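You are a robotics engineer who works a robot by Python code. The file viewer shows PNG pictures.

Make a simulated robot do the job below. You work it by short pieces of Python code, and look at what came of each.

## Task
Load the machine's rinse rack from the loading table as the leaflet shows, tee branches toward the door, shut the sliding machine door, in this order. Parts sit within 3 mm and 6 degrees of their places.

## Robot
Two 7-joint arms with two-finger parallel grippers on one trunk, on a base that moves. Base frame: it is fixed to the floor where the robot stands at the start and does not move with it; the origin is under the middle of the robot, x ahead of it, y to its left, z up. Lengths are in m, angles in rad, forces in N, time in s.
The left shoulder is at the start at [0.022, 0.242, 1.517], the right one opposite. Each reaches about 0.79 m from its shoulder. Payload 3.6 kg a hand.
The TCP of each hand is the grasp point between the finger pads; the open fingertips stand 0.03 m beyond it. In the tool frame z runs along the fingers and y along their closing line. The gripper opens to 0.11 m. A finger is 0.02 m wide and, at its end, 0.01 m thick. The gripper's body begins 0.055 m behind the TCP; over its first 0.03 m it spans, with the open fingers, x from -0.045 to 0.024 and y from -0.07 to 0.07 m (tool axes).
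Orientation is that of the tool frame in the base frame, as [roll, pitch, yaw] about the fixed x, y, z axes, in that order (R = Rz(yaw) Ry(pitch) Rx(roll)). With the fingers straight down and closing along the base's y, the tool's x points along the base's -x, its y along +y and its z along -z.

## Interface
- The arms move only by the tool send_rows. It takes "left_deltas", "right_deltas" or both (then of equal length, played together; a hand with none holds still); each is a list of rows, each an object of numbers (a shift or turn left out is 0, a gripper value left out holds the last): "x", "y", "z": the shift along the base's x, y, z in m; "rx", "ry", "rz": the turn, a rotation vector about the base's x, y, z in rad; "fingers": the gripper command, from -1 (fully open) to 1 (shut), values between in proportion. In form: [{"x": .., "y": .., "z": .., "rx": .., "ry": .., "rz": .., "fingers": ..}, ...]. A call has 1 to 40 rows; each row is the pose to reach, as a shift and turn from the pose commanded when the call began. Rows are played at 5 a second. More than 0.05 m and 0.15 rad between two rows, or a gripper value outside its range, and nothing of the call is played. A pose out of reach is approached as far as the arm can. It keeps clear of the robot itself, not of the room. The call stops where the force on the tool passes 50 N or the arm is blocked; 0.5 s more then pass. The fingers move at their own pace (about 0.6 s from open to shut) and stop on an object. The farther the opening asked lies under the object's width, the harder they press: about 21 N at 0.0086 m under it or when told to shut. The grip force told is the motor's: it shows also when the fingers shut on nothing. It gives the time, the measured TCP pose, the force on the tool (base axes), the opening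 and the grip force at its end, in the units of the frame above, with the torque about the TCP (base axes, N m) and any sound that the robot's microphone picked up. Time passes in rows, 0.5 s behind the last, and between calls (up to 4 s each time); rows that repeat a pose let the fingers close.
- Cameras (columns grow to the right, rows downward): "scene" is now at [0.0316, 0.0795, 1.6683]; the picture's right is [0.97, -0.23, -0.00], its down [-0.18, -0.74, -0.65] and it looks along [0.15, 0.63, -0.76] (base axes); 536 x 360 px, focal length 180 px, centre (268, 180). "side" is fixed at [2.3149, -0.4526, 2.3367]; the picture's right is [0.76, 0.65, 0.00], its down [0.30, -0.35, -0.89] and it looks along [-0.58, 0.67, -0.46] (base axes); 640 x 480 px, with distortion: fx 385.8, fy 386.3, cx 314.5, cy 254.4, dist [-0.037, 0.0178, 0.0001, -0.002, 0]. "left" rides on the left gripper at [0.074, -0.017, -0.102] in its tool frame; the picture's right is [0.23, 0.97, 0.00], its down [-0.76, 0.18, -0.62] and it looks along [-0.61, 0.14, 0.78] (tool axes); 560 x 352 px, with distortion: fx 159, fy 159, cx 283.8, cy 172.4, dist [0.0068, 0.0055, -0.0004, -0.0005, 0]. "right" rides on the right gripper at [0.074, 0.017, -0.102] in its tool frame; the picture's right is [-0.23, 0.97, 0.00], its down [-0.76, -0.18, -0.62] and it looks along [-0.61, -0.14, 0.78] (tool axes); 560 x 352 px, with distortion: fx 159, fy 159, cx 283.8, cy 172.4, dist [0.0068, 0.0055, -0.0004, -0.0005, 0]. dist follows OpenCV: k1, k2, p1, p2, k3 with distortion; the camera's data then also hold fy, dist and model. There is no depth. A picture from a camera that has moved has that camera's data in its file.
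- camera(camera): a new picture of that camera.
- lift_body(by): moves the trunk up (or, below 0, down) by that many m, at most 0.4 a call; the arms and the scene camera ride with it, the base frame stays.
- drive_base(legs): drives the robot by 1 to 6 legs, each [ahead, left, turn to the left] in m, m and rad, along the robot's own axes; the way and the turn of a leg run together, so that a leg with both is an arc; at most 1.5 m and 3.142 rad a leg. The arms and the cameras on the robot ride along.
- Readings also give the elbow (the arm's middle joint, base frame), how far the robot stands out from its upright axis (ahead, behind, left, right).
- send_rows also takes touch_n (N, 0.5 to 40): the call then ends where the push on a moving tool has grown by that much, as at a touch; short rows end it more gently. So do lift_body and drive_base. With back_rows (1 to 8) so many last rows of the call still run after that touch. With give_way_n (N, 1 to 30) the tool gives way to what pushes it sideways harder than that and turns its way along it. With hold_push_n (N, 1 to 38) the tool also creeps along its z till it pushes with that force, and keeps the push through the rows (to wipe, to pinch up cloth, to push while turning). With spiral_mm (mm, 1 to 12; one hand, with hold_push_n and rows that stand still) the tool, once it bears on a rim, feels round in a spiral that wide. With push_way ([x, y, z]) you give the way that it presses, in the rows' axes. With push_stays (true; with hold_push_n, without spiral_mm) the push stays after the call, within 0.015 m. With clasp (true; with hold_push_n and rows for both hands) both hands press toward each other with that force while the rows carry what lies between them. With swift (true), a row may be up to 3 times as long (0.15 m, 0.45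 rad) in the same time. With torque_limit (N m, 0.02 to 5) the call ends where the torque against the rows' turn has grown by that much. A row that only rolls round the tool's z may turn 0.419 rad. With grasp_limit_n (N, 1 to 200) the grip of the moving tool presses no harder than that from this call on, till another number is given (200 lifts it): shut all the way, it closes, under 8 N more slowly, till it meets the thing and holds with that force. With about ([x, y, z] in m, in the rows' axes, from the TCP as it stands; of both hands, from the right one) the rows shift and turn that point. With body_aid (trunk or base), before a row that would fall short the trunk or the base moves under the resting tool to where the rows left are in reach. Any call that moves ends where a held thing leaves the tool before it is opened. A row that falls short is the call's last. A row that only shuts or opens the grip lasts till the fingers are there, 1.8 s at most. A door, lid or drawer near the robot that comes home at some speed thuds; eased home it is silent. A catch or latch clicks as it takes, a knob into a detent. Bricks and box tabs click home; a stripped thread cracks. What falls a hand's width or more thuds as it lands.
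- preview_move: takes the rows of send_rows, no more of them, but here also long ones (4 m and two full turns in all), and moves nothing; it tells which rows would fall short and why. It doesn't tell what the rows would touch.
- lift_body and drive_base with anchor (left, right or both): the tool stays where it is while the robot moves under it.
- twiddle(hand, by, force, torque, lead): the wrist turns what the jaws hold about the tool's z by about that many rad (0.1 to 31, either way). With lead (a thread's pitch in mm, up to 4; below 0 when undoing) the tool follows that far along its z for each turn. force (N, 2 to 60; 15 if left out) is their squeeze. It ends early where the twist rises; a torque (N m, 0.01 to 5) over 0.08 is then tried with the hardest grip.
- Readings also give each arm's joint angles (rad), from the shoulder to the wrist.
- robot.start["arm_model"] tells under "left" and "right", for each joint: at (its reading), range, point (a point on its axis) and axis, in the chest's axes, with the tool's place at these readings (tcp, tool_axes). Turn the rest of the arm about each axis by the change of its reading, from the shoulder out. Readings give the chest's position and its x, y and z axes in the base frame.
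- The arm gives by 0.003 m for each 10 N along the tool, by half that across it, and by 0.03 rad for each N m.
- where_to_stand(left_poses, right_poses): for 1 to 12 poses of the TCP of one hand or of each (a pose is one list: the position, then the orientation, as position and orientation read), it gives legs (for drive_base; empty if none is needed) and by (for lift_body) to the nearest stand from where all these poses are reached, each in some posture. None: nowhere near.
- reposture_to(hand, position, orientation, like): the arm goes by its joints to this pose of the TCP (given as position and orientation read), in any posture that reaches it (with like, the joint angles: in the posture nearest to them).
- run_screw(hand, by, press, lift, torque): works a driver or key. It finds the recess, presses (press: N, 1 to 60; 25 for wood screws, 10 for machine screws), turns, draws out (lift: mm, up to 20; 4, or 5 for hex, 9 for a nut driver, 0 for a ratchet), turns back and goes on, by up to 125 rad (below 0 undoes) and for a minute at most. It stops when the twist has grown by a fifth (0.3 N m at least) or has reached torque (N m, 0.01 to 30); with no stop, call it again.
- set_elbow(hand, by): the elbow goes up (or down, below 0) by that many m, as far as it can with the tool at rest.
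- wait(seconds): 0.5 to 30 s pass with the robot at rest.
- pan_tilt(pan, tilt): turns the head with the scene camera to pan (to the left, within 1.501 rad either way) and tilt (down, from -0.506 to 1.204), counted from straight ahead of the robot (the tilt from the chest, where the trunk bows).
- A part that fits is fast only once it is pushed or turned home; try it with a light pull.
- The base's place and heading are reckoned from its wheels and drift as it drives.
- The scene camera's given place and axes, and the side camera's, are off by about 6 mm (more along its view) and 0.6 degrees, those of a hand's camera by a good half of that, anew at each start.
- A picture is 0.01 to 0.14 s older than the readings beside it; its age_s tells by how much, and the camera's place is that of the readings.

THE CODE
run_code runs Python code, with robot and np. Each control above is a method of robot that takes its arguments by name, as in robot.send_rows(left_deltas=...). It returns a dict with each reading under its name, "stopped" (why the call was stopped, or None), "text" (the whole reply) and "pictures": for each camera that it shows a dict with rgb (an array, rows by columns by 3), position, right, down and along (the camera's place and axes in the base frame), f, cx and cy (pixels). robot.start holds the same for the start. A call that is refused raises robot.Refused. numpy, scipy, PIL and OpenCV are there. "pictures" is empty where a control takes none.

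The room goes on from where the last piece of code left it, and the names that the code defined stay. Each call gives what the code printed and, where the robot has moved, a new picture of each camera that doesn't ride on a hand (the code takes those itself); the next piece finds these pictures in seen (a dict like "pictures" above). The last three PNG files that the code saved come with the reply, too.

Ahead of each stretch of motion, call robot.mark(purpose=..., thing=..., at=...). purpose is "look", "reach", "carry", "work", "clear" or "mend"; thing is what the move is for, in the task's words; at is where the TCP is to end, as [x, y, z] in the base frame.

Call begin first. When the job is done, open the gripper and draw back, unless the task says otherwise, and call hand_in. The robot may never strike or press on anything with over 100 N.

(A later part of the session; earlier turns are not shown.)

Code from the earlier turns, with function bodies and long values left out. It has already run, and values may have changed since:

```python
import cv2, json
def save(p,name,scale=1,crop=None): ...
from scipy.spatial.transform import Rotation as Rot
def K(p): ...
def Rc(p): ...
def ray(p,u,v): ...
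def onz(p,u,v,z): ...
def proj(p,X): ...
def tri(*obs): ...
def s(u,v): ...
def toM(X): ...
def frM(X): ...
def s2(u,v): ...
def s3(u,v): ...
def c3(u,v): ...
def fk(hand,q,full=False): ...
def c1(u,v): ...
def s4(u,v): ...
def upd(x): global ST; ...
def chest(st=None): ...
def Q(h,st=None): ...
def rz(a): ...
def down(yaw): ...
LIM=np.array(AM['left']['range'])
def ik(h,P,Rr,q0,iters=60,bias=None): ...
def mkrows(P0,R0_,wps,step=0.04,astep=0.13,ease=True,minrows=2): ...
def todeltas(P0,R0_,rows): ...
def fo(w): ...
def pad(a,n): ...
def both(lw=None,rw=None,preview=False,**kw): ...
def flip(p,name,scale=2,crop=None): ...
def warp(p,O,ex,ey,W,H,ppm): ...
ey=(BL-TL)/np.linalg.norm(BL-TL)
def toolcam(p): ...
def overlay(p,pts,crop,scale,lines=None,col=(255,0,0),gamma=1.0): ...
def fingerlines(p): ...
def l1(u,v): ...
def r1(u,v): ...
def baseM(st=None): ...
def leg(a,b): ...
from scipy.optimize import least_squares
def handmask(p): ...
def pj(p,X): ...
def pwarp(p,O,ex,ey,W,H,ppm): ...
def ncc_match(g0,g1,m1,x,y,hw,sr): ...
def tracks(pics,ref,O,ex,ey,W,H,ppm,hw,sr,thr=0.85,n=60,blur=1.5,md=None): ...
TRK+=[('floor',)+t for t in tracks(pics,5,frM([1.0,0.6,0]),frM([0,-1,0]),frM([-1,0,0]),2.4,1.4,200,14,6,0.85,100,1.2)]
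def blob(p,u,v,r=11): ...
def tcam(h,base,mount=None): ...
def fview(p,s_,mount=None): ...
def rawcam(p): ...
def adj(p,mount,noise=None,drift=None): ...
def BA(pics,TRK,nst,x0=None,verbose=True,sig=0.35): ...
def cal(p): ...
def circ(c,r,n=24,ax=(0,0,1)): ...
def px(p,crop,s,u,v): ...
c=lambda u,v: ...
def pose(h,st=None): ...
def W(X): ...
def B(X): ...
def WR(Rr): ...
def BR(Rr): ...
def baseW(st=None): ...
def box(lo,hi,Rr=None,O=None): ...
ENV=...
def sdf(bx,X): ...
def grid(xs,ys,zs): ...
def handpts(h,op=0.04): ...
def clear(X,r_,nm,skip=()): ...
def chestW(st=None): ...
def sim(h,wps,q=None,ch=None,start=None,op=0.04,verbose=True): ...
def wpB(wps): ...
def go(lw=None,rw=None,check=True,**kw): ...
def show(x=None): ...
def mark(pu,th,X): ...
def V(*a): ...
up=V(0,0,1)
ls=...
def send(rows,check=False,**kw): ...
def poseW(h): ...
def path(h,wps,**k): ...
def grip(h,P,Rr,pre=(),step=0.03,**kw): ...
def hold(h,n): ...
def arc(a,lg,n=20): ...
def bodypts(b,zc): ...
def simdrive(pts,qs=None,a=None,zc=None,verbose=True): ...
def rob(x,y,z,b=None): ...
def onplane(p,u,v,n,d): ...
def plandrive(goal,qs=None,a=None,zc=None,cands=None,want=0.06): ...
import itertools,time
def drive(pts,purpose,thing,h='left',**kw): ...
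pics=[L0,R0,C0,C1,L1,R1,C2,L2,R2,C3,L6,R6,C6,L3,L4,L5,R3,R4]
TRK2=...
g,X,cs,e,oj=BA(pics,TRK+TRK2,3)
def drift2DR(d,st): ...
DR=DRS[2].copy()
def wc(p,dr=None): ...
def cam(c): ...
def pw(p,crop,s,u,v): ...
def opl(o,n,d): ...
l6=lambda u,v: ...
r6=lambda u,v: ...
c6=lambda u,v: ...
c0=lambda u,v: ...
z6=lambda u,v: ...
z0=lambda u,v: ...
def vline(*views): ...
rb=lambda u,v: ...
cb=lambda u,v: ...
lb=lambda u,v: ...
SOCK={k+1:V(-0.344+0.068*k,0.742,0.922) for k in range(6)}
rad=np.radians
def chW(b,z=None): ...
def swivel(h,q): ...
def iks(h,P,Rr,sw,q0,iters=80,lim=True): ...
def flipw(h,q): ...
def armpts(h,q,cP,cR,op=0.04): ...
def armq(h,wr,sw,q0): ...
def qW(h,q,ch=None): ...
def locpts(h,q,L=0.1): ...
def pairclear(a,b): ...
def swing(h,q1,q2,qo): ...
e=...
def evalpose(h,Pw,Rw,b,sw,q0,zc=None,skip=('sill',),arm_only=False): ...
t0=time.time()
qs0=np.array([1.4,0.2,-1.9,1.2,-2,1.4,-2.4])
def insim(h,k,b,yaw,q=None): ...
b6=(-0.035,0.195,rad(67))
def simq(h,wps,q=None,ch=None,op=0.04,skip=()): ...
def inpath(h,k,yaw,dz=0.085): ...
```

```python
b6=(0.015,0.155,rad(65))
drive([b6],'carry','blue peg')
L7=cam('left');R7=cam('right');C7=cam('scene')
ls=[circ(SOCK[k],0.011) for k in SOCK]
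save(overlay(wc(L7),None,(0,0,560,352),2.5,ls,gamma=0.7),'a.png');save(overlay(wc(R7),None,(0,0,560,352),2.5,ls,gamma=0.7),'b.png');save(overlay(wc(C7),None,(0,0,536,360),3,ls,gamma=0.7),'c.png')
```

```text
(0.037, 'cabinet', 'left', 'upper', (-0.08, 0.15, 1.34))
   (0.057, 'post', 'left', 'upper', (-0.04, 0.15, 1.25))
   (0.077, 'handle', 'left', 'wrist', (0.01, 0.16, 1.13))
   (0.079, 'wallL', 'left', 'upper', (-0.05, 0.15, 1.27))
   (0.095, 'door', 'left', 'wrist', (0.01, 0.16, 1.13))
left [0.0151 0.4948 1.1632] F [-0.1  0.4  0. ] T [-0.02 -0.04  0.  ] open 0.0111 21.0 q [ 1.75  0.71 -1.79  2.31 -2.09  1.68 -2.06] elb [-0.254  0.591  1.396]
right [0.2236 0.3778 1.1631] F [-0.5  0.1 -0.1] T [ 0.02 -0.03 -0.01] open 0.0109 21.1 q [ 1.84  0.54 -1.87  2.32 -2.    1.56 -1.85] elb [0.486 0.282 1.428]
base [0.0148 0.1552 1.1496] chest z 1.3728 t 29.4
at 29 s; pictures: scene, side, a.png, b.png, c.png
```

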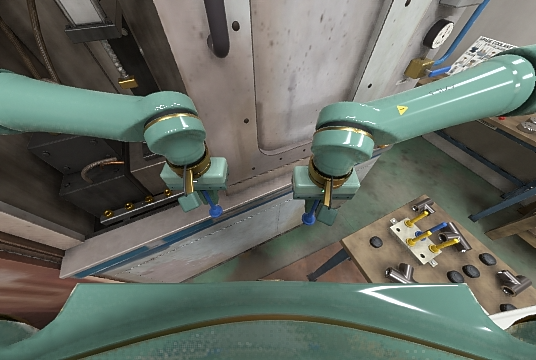

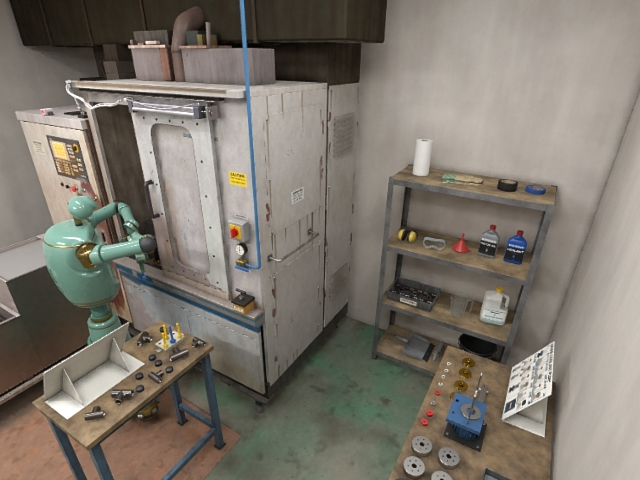

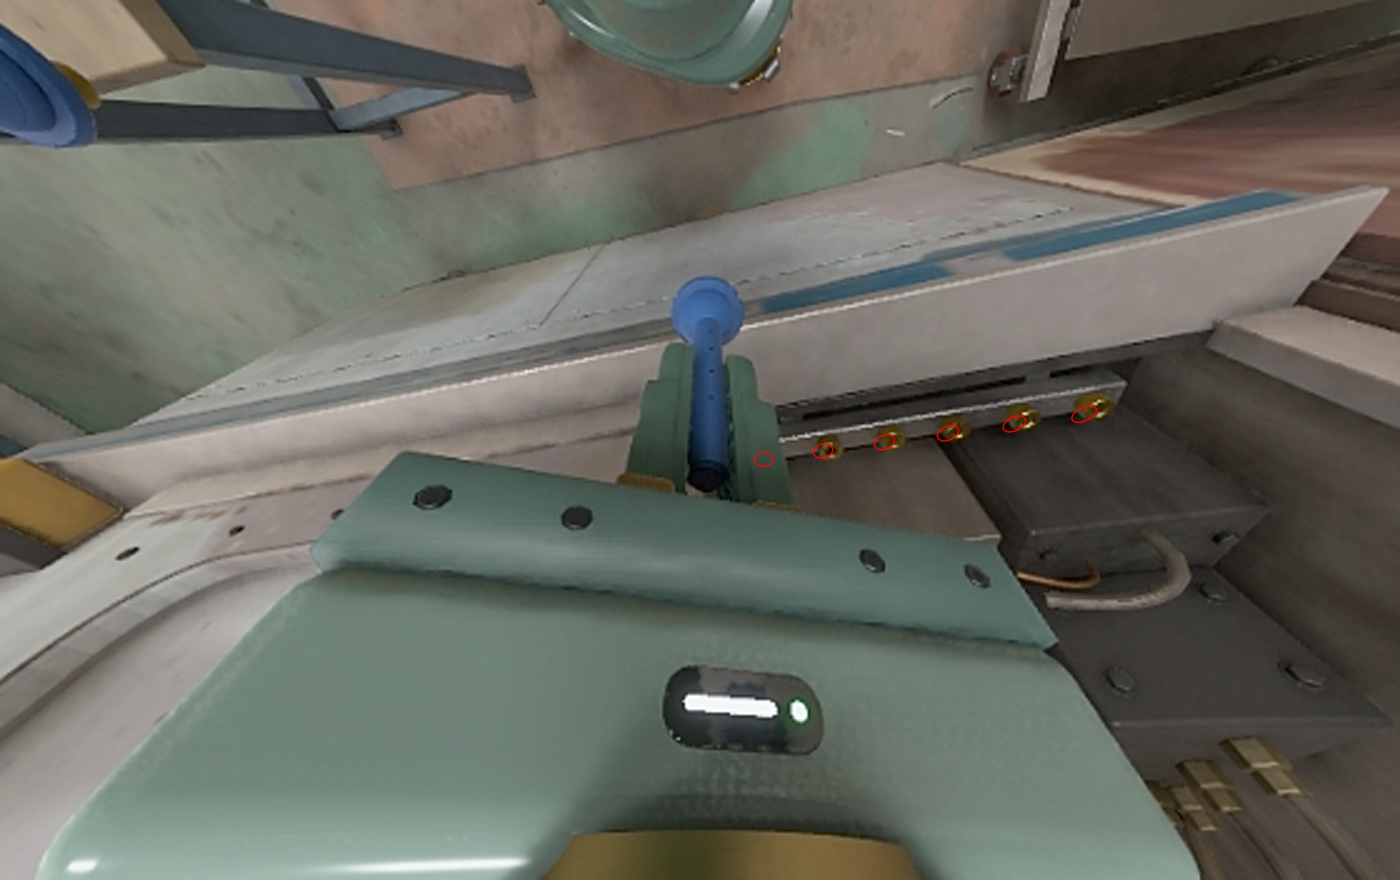

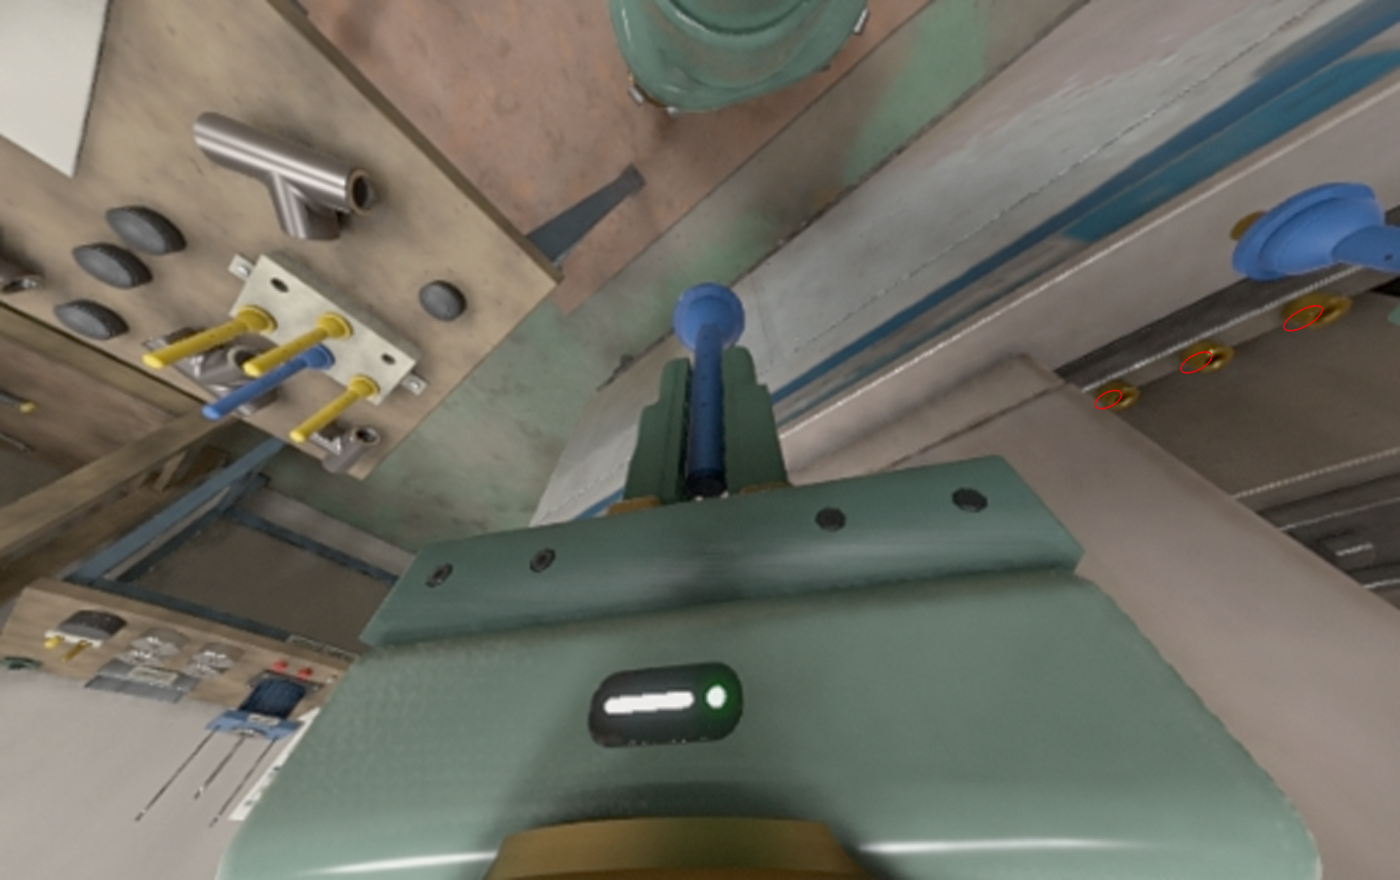

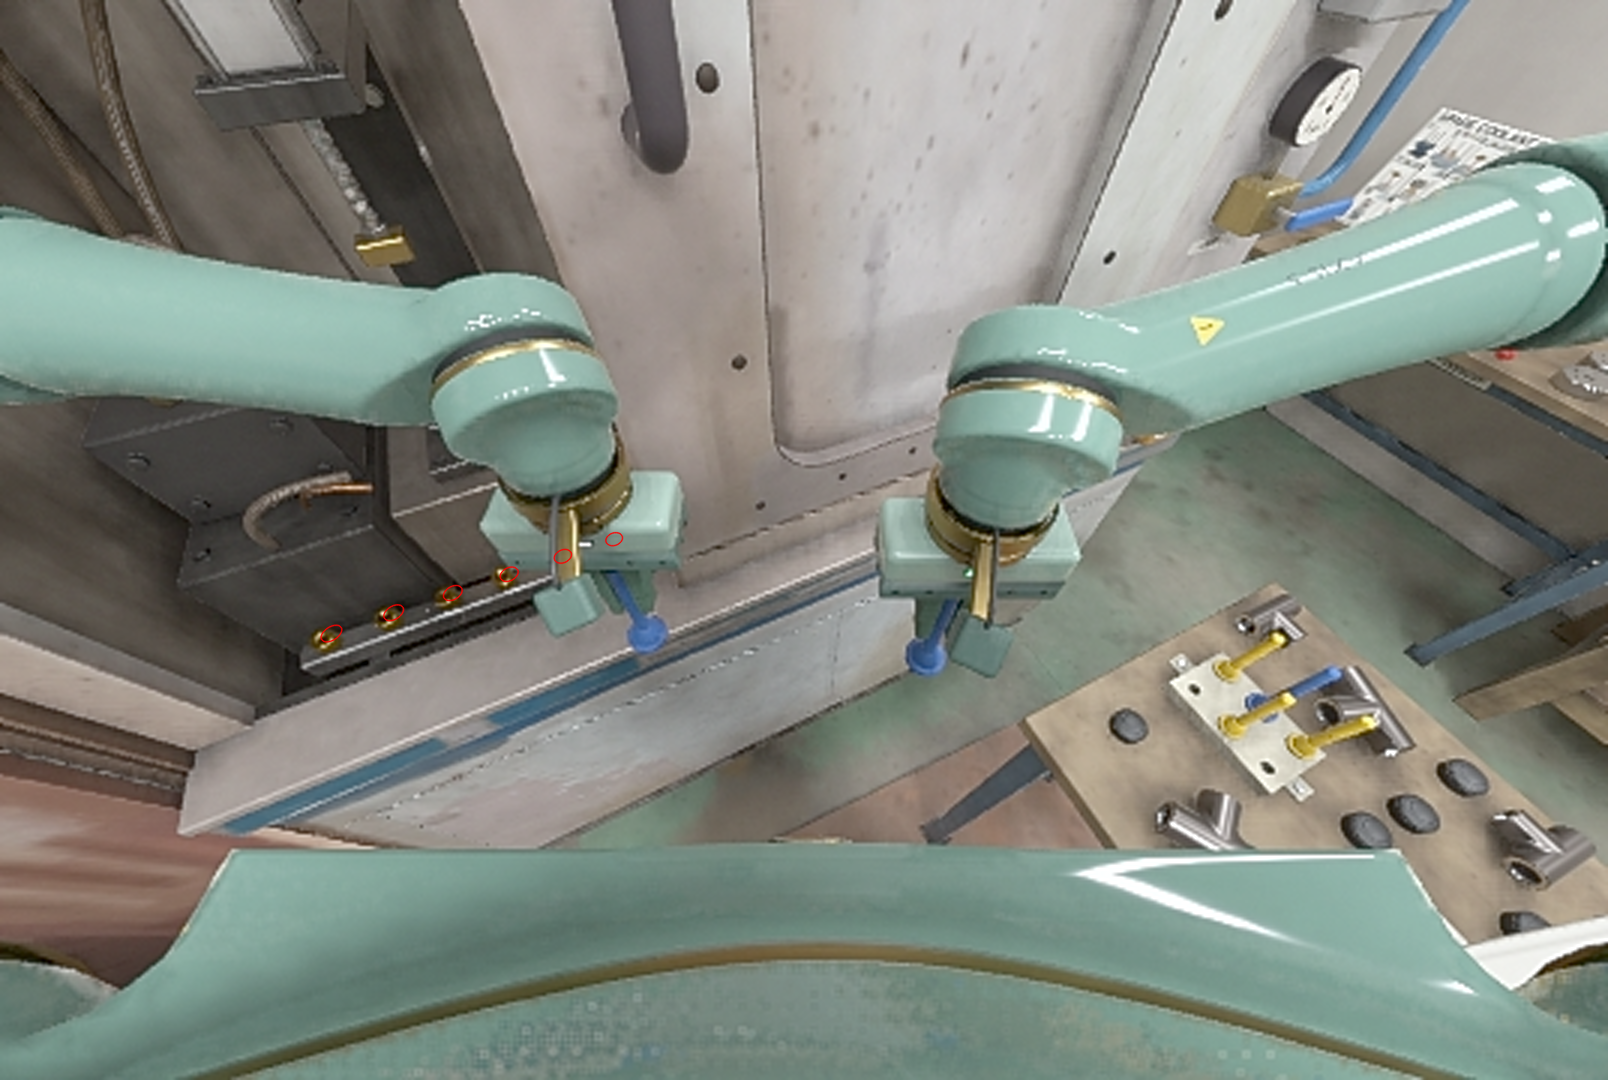

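```python
eyL=toM(ey)
AX={'leaf':(V(0,-1,0),eyL,1000,20),'table':(V(0,-1,0),V(-1,0,0),1000,15),'door':(V(1,0,0),V(0,0,-1),800,11),'floor':(V(1,0,0),V(0,-1,0),200,13),'mach':(V(1,0,0),V(0,0,-1),500,14),'vert':(V(1,0,0),V(0,0,-1),800,12),'top':(V(1,0,0),V(0,-1,0),1000,14)}
def ownmask(p):
    if 'mask' in p: return p['mask']
    m=handmask(p)
    if p['name']=='scene':
        m[282:]=0 if abs(p['st']['head pan, tilt'][0])<0.1 else m[282:]
        cP,cR=chest(p['st'])
        for h in ('left','right'):
            X_,r_,nm=armpts(h,Q(h,p['st']),cP,cR);uv,z=pj(p,X_)
            for a_,b_,c_ in zip(uv,z,r_):
                if b_>0.06 and np.abs(a_).max()<3000: cv2.circle(m,(int(a_[0]),int(a_[1])),int(180*max(c_,0.016)/b_),0,-1)
    p['mask']=m;return m
def gray(p):
    if 'g' not in p: p['g']=cv2.cvtColor(p['rgb'],cv2.COLOR_RGB2GRAY).astype(np.float32)
    return p['g']
def patch(p,c,X,ex_,ey_,ppm,hw):
    t=np.arange(-hw,hw+1)/ppm;G=X+t[None,:,None]*ex_+t[:,None,None]*ey_
    uv,z=pj(c,G.reshape(-1,3));uv[z<0.02]=-100;n=2*hw+1
    mu=uv[:,0].reshape(n,n).astype(np.float32);mv=uv[:,1].reshape(n,n).astype(np.float32)
    return cv2.GaussianBlur(cv2.remap(gray(p),mu,mv,cv2.INTER_CUBIC),(0,0),1.4),cv2.remap(ownmask(p),mu,mv,cv2.INTER_NEAREST)
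LM=[]
allT=TRK+TRK2;k0=0;wcs={id(p):wc(p) for p in pics}
for j,t in enumerate(allT):
    n_o=len(t[2]);ok=e[k0:k0+n_o]<0.5;k0+=n_o
    vs=[(p,uv) for (p,uv),o in zip(t[2],ok) if o]
    if len(vs)>=3: LM.append(dict(kind=t[0],X=toM(X[j]),views=vs))
print(len(LM),{k:sum(l['kind']==k for l in LM) for k in AX})
def WC(p):
    key=tuple(p['DR'])
    if p.get('wckey')!=key:
        c=wc(p);p['wc']={k:c[k] for k in c if k in ('position','right','down','along','f','fy','cx','cy','dist')};p['wckey']=key
    return p['wc']
def matchlm(p,c,sr_m,thr=0.85):
    out=[];XX=np.array([l['X'] for l in LM]);uv,z=pj(c,XX);m=ownmask(p);Hh,Ww=m.shape
    for l,q,zz in zip(LM,uv,z):
        if zz<0.05 or not(4<q[0]<Ww-4 and 4<q[1]<Hh-4) or not m[int(q[1]),int(q[0])]: continue
        ex_,ey_,ppm,hw=AX[l['kind']];d=l['X']-c['position'];d/=np.linalg.norm(d);n=np.cross(ex_,ey_)
        if abs(d@n)<0.25: continue
        def cost(v):
            dd=l['X']-WC(v[0])['position'];return -dd@d/np.linalg.norm(dd)+0.1*np.linalg.norm(dd)
        rp,ruv=min([v for v in l['views'] if v[0] is not p],key=cost);rc=WC(rp);o,dd=ray(rc,*ruv);Xr=o+dd*((l['X']-o)@n)/(dd@n)
        sr=max(3,int(sr_m*ppm));T,mt=patch(rp,rc,Xr,ex_,ey_,ppm,hw);I,mi=patch(p,c,l['X'],ex_,ey_,ppm,hw+sr)
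        cc=cv2.matchTemplate(I,T,cv2.TM_CCOEFF_NORMED);j,i=np.unravel_index(cc.argmax(),cc.shape)
        if i in (0,2*sr) or j in (0,2*sr) or cc[j,i]<thr or mi[j:j+2*hw+1,i:i+2*hw+1].min()==0: continue
        dx=0.5*(cc[j,i-1]-cc[j,i+1])/(cc[j,i-1]-2*cc[j,i]+cc[j,i+1]);dy=0.5*(cc[j-1,i]-cc[j+1,i])/(cc[j-1,i]-2*cc[j,i]+cc[j+1,i])
        out.append((l,pj(c,l['X']+(i-sr+dx)/ppm*ex_+(j-sr+dy)/ppm*ey_)[0][0]))
    return out
def moveDR(dr,b,d):
    """turn by d[2] about world point b, shift by d[:2]"""
    return np.r_[rz(d[2])[:2,:2]@(dr[:2]-b[:2])+b[:2]+d[:2],dr[2]+d[2]]
def locate(ps,sr=0.035,verbose=True):
    global DR
    dr=DR.copy();b0=baseW()
    for sr_m in (sr,0.008):
        ms=[matchlm(p,wc(p,dr),sr_m) for p in ps];b=b0
        def f(d): 
            x=moveDR(dr,b,d);return np.concatenate([(pj(wc(p,x),np.array([l['X'] for l,_ in m]))[0]-np.array([u for _,u in m])).ravel() for p,m in zip(ps,ms) if m])
        d=np.zeros(3)
        for fs in (3,1,0.4): s_=least_squares(f,d,loss='cauchy',f_scale=fs,x_scale=0.01);d=s_.x
        dr=moveDR(dr,b,d)
    er=np.linalg.norm(s_.fun.reshape(-1,2),axis=1);DR=dr
    for p in ps: p['DR']=DR.copy()
    k=0;cnt={}
    for p,m in zip(ps,ms):
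        for l,u in m:
            if er[k]<0.7: cnt[p['name'][0]+l['kind']]=cnt.get(p['name'][0]+l['kind'],0)+1;p.setdefault('lm',[]).append((l,u))
            k+=1
    if verbose: print('fix: base',baseW(),'shift',baseW()-b0,'inl',(er<0.7).sum(),'/',len(er),'med',round(np.median(er),2),cnt)
t0=time.time();locate([L7,R7,C7]);print(time.time()-t0)
save(overlay(wc(L7),None,(300,120,560,320),6,ls,gamma=0.6),'a.png');save(overlay(wc(R7),None,(400,90,560,220),8,ls,gamma=0.6),'b.png');save(overlay(wc(C7),None,(20,120,200,260),8,ls,gamma=0.6),'c.png')
```

```text
Traceback (most recent call last):
  File "code40", line 26, in <module>
    n_o=len(t[2]);ok=e[k0:k0+n_o]<0.5;k0+=n_o
                     ~^^^^^^^^^^^
IndexError: invalid index to scalar variable.
at 29 s; pictures: none, as the robot has not moved
```

```python
allT=TRK+TRK2
gB,XB,csB,eB,ojB=BA(pics,allT,3,verbose=False)
LM=[];k0=0
for j,t in enumerate(allT):
    n_o=len(t[2]);ok=eB[k0:k0+n_o]<0.5;k0+=n_o
    vs=[(p,uv) for (p,uv),o in zip(t[2],ok) if o]
    if len(vs)>=3: LM.append(dict(kind=t[0],X=toM(XB[j]),views=vs))
print(len(LM),{k:sum(l['kind']==k for l in LM) for k in AX})
def WC(p):
    key=tuple(p['DR'])
    if p.get('wckey')!=key:
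        c=wc(p);p['wc']={k:c[k] for k in c if k in ('position','right','down','along','f','fy','cx','cy','dist')};p['wckey']=key
    return p['wc']
def matchlm(p,c,sr_m,thr=0.85):
    out=[];XX=np.array([l['X'] for l in LM]);uv,z=pj(c,XX);m=ownmask(p);Hh,Ww=m.shape
    for l,q,zz in zip(LM,uv,z):
        if zz<0.05 or not(4<q[0]<Ww-4 and 4<q[1]<Hh-4) or not m[int(q[1]),int(q[0])]: continue
        ex_,ey_,ppm,hw=AX[l['kind']];d=l['X']-c['position'];d/=np.linalg.norm(d);n=np.cross(ex_,ey_)
        if abs(d@n)<0.25: continue
        def cost(v):
            dd=l['X']-WC(v[0])['position'];return -dd@d/np.linalg.norm(dd)+0.1*np.linalg.norm(dd)
        rp,ruv=min([v for v in l['views'] if v[0] is not p],key=cost);rc=WC(rp);o,dd=ray(rc,*ruv);Xr=o+dd*((l['X']-o)@n)/(dd@n)
        sr=max(3,int(sr_m*ppm));T,mt=patch(rp,rc,Xr,ex_,ey_,ppm,hw);I,mi=patch(p,c,l['X'],ex_,ey_,ppm,hw+sr)
        cc=cv2.matchTemplate(I,T,cv2.TM_CCOEFF_NORMED);j,i=np.unravel_index(cc.argmax(),cc.shape)
        if i in (0,2*sr) or j in (0,2*sr) or cc[j,i]<thr or mi[j:j+2*hw+1,i:i+2*hw+1].min()==0: continue
        dx=0.5*(cc[j,i-1]-cc[j,i+1])/(cc[j,i-1]-2*cc[j,i]+cc[j,i+1]);dy=0.5*(cc[j-1,i]-cc[j+1,i])/(cc[j-1,i]-2*cc[j,i]+cc[j+1,i])
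        out.append((l,pj(c,l['X']+(i-sr+dx)/ppm*ex_+(j-sr+dy)/ppm*ey_)[0][0]))
    return out
def moveDR(dr,b,d):
    return np.r_[rz(d[2])[:2,:2]@(dr[:2]-b[:2])+b[:2]+d[:2],dr[2]+d[2]]
def locate(ps,sr=0.035,verbose=True):
    global DR
    dr=DR.copy();b0=baseW()
    for sr_m in (sr,0.008):
        ms=[matchlm(p,wc(p,dr),sr_m) for p in ps];b=b0
        def f(d): 
            x=moveDR(dr,b,d);return np.concatenate([(pj(wc(p,x),np.array([l['X'] for l,_ in m]))[0]-np.array([u for _,u in m])).ravel() for p,m in zip(ps,ms) if m])
        d=np.zeros(3)
        for fs in (3,1,0.4): s_=least_squares(f,d,loss='cauchy',f_scale=fs,x_scale=0.01);d=s_.x
        dr=moveDR(dr,b,d)
    er=np.linalg.norm(s_.fun.reshape(-1,2),axis=1);DR=dr
    for p in ps: p['DR']=DR.copy();p['lm']=[]
    k=0;cnt={}
    for p,m in zip(ps,ms):
        for l,u in m:
            if er[k]<0.7: cnt[p['name'][0]+l['kind']]=cnt.get(p['name'][0]+l['kind'],0)+1;p['lm'].append((l,u))
            k+=1
    if verbose: print('fix: base',baseW(),'shift',baseW()-b0,'inl',(er<0.7).sum(),'/',len(er),'med',round(np.median(er),2),cnt)
t0=time.time();locate([L7,R7,C7]);print(time.time()-t0)
save(overlay(wc(L7),None,(300,120,560,320),6,ls,gamma=0.6),'a.png');save(overlay(wc(R7),None,(400,90,560,220),8,ls,gamma=0.6),'b.png');save(overlay(wc(C7),None,(20,120,200,260),8,ls,gamma=0.6),'c.png')
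```

```text
231 {'leaf': 77, 'table': 91, 'door': 8, 'floor': 54, 'mach': 1, 'vert': 0, 'top': 0}
fix: base [0.0118 0.1554 1.1327] shift [-0.003   0.0003 -0.0169] inl 46 / 106 med 0.77 {'ldoor': 3, 'lfloor': 3, 'rtable': 18, 'rfloor': 6, 'stable': 15, 'smach': 1}
0.7063915729522705
at 29 s; pictures: a.png, b.png, c.png
```

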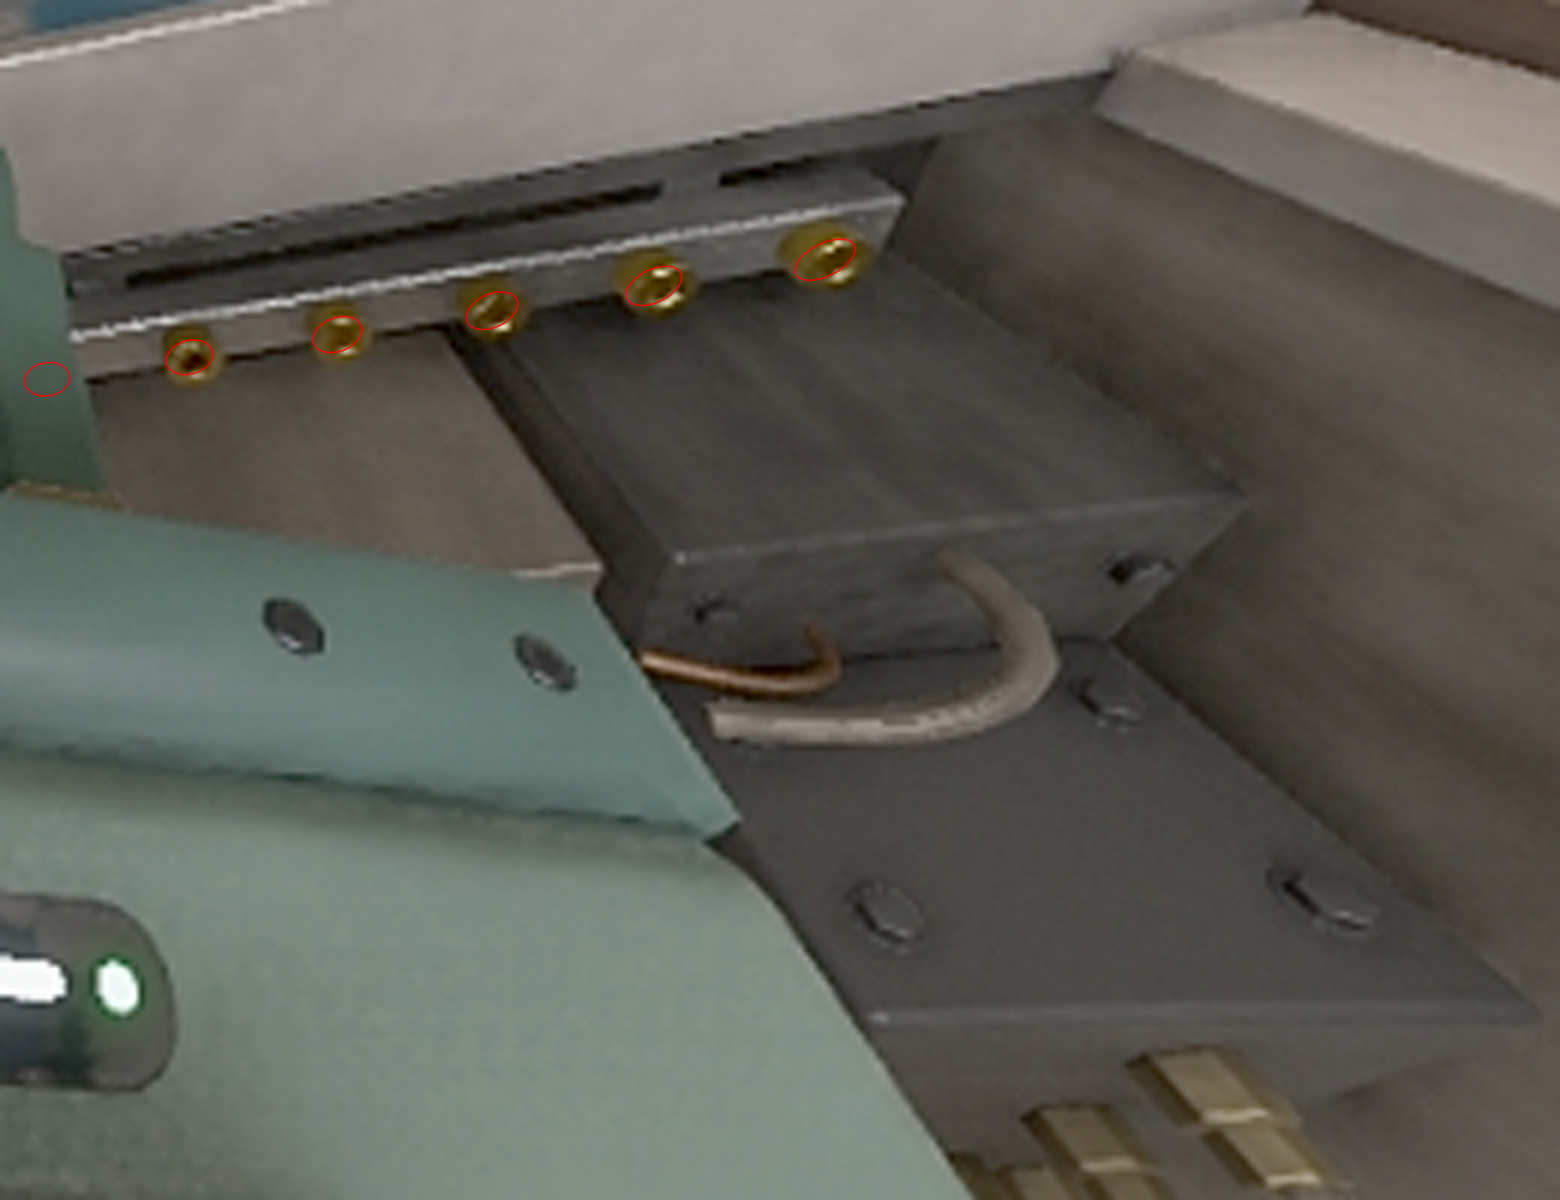

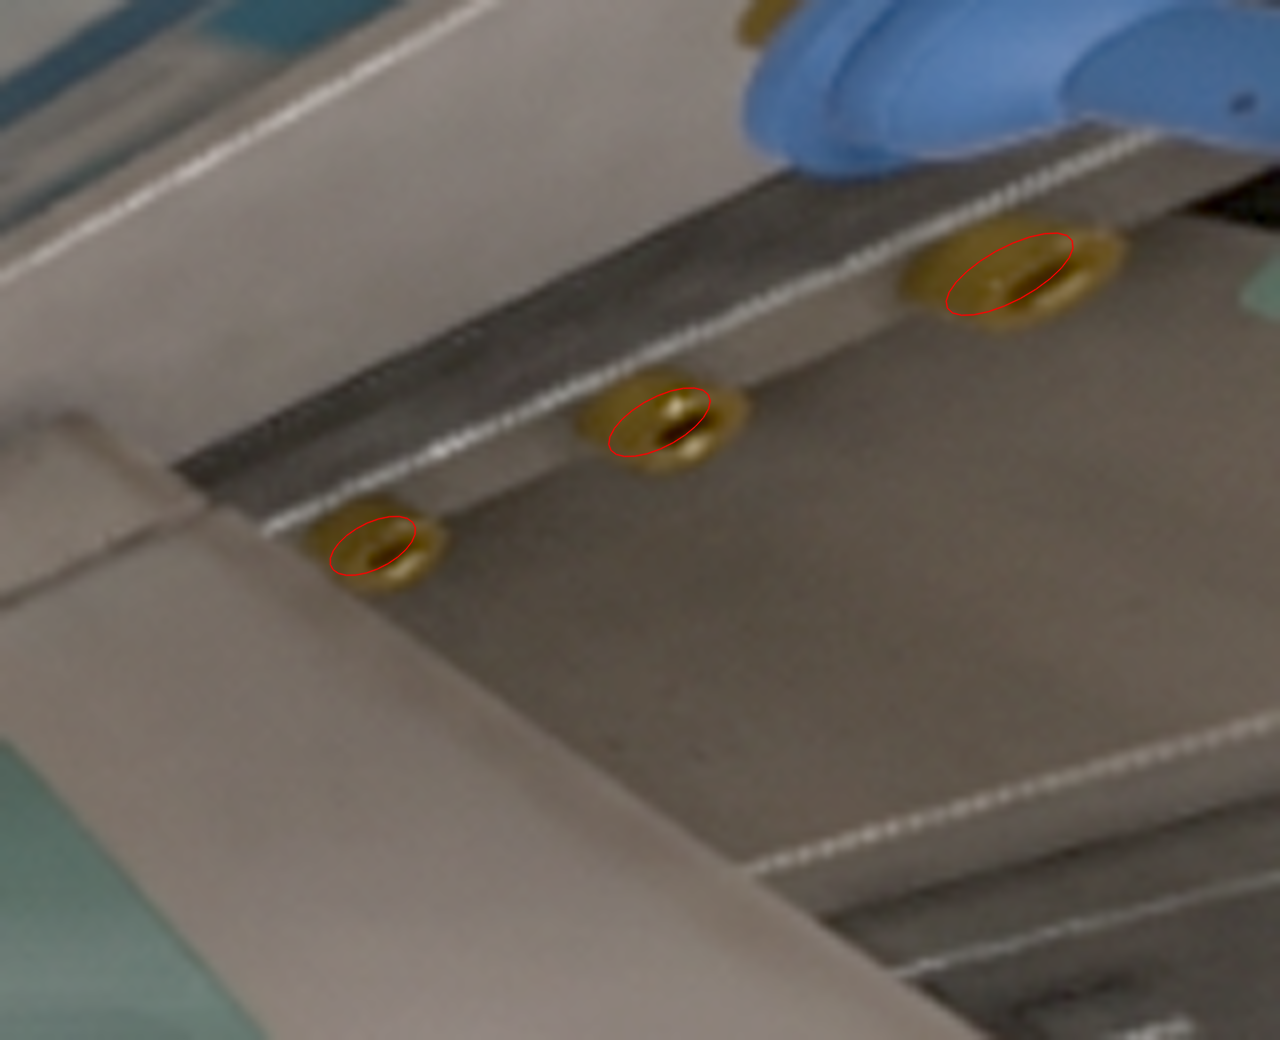

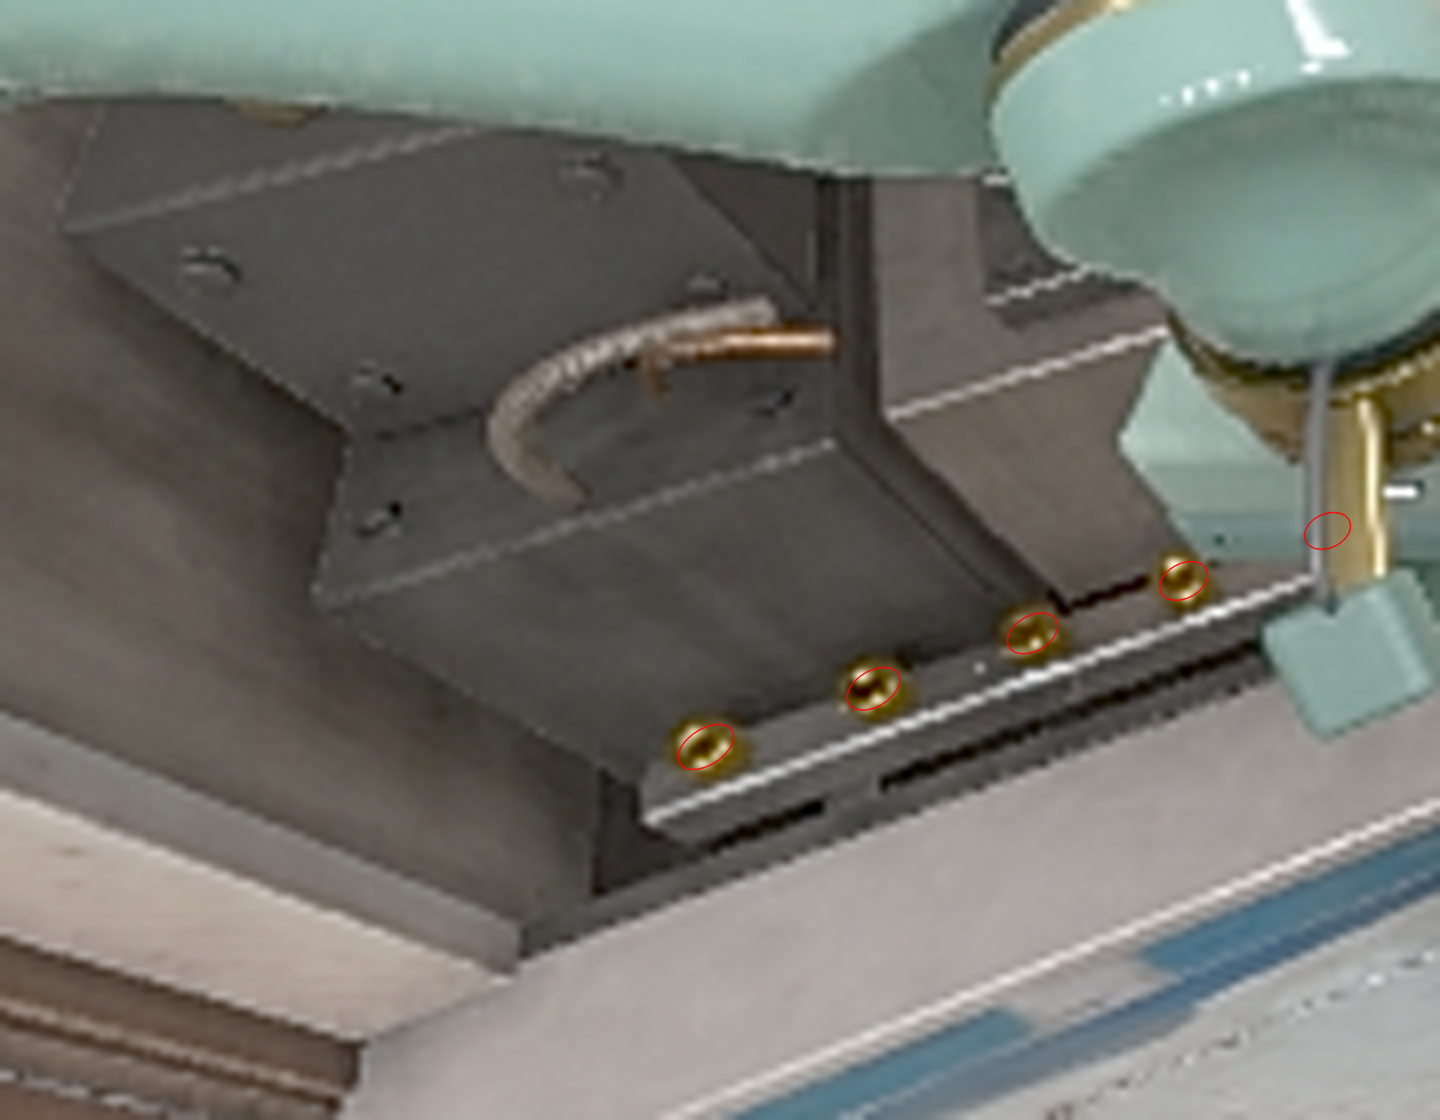

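```python
l7=lambda u,v:pw(L7,(300,120),6,u,v);r7=lambda u,v:pw(R7,(400,90),8,u,v);c7=lambda u,v:pw(C7,(20,120),8,u,v)
MAN={'s1':[l7(835,265),c7(703,742),z6(285,806)],'s2':[l7(660,292),c7(870,683),z6(410,806)],'s3':[l7(497,317),c7(1028,628),z6(534,808)],'s4':[l7(343,340),r7(1040,282),c7(1182,576),z6(659,809)],
's5':[l7(192,362),r7(683,428),z6(783,810)],'s6':[r7(392,553),lb(847,433)],
'blockR':[l7(680,555),c7(832,442),z6(497,603)],'blockL':[l7(1248,492),c7(313,603),z6(140,603)],'boxL':[l7(1540,1015),c7(62,232),z6(130,277)],'boxbot':[l7(1108,640),c7(347,435)],
'ped':[l7(602,568),c7(885,415),z6(520,597)],'hosetip':[l7(712,717),c7(772,308),z6(503,482)],'copper':[c7(835,343),z6(518,523)],'hosebase':[l7(940,555),c7(573,500),z6(312,588)],'hosebend':[l7(1045,660),c7(503,425)],
'bar':[l7(903,200),c7(645,823)],'postbase':[l7(1135,55),c7(515,975),rb(245,372)],'wallfloor':[l7(940,140),c7(597,893)]}
for k,o in MAN.items(): print(k,*tri(*o))
```

```text
s1 [-0.3441  0.7418  0.926 ] [0.0009, 0.0014, 0.0005]
s2 [-0.2762  0.7428  0.9256] [0.0005, 0.0008, 0.0003]
s3 [-0.2085  0.7429  0.9253] [0.0005, 0.0004, 0.0003]
s4 [-0.1399  0.7407  0.9278] [0.0006, 0.0011, 0.0015, 0.0008]
s5 [-0.0727  0.7409  0.9274] [0.0007, 0.0006, 0.0005]
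s6 [-0.0055  0.7416  0.9271] [0.0006, 0.0006]
blockR [-0.2267  0.7764  1.0374] [0.002, 0.0018, 0.0008]
blockL [-0.4041  0.7743  1.0379] [0.0013, 0.0009, 0.0004]
boxL [-0.3934  0.8535  1.1611] [0.001, 0.0016, 0.0009]
boxbot [-0.405   0.8634  1.0397] [0.0006, 0.0006]
ped [-0.2159  0.8045  1.0191] [0.0007, 0.001, 0.0004]
hosetip [-0.2238  0.8166  1.0791] [0.0011, 0.0012, 0.0005]
copper [-0.2172  0.8231  1.0496] [0.001, 0.001]
hosebase [-0.3199  0.79    1.0373] [0.0018, 0.0005, 0.0013]
hosebend [-0.3079  0.7816  1.0868] [0.0012, 0.0012]
bar [-0.3732  0.7219  0.9123] [0.0013, 0.0013]
postbase [-0.3987  0.6516  0.9383] [0.001, 0.0019, 0.0026]
wallfloor [-0.4223  0.7278  0.868 ] [0.0011, 0.0011]
at 29 s; pictures: none, as the robot has not moved
```

```python
SOCK={k+1:V(-0.3440+0.0678*k,0.7417,0.927) for k in range(6)}
ENV['sill']=box([-0.47,0.57,0],[0.95,0.675,0.94]);ENV['wallL']=box([-0.47,0.66,0.8],[-0.422,1.3,2.2]);ENV['post']=box([-0.455,0.648,0.9],[-0.399,0.677,2.2])
ENV['block']=box([-0.405,0.774,0.8],[-0.225,1.1,1.039]);ENV['box']=box([-0.405,0.853,1.0],[-0.228,1.1,1.24]);ENV['hose']=box([-0.328,0.773,1.03],[-0.26,0.82,1.108]);ENV['hose2']=box([-0.26,0.80,1.03],[-0.215,0.83,1.10])
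Dy=down(rad(73));S6=SOCK[6]
lw=[(V(-0.04,0.60,1.13),down(rad(70))),(V(-0.045,0.69,1.095),Dy),(S6+V(-0.028,-0.002,0.14),Dy)]
print(simq('left',lw+[(S6+0.11*up,Dy),(S6+0.084*up,Dy)]))
mark('carry','blue peg',S6+0.084*up)
go(lw=lw)
L8=cam('left')
ls=[circ(SOCK[k],r_) for k in SOCK for r_ in (0.0125,0.0065)]
P,Rr=poseW('left');print(P,Rot.from_matrix(Rr@Dy.T).as_rotvec())
save(overlay(wc(L8),None,(200,40,480,220),5,ls+[circ(P+Rr@V(0,0,0.081),0.0165)],gamma=0.7),'a.png');save(overlay(wc(L8),None,(0,0,560,352),2.5,gamma=0.7),'b.png')
```

```text
{'q': array([ 1.4506,  0.6273, -1.8845,  1.2663, -1.956 ,  1.3565, -2.7196]), 'err': np.float64(0.0), 'mg': np.float64(0.21), 'J': 4, 'hand': [(0.015, 'door', 'hand')], 'arm': [(0.052, 'post', 'upper')], 'j4': np.float64(1.27)}
left [-0.0331  0.7393  1.0685] F [ 0.2  0.5 -0.6] T [ 0.02 -0.01 -0.02] open 0.0111 20.7 q [ 1.58  0.75 -1.9   1.43 -1.97  1.46 -2.74] elb [-0.264  0.595  1.352]
right [0.2257 0.3741 1.1642] F [ 0.2 -0.  -0.3] T [ 0.03 -0.    0.03] open 0.0109 21.3 q [ 1.84  0.54 -1.87  2.32 -2.    1.56 -1.86] elb [0.488 0.272 1.428]
base [0.0118 0.1554 1.1327] chest z 1.3704 t 31.4
[-0.0327  0.7401  1.0679] [-0.0002  0.0053  0.0011]
at 31 s; pictures: scene, side, a.png, b.png
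```

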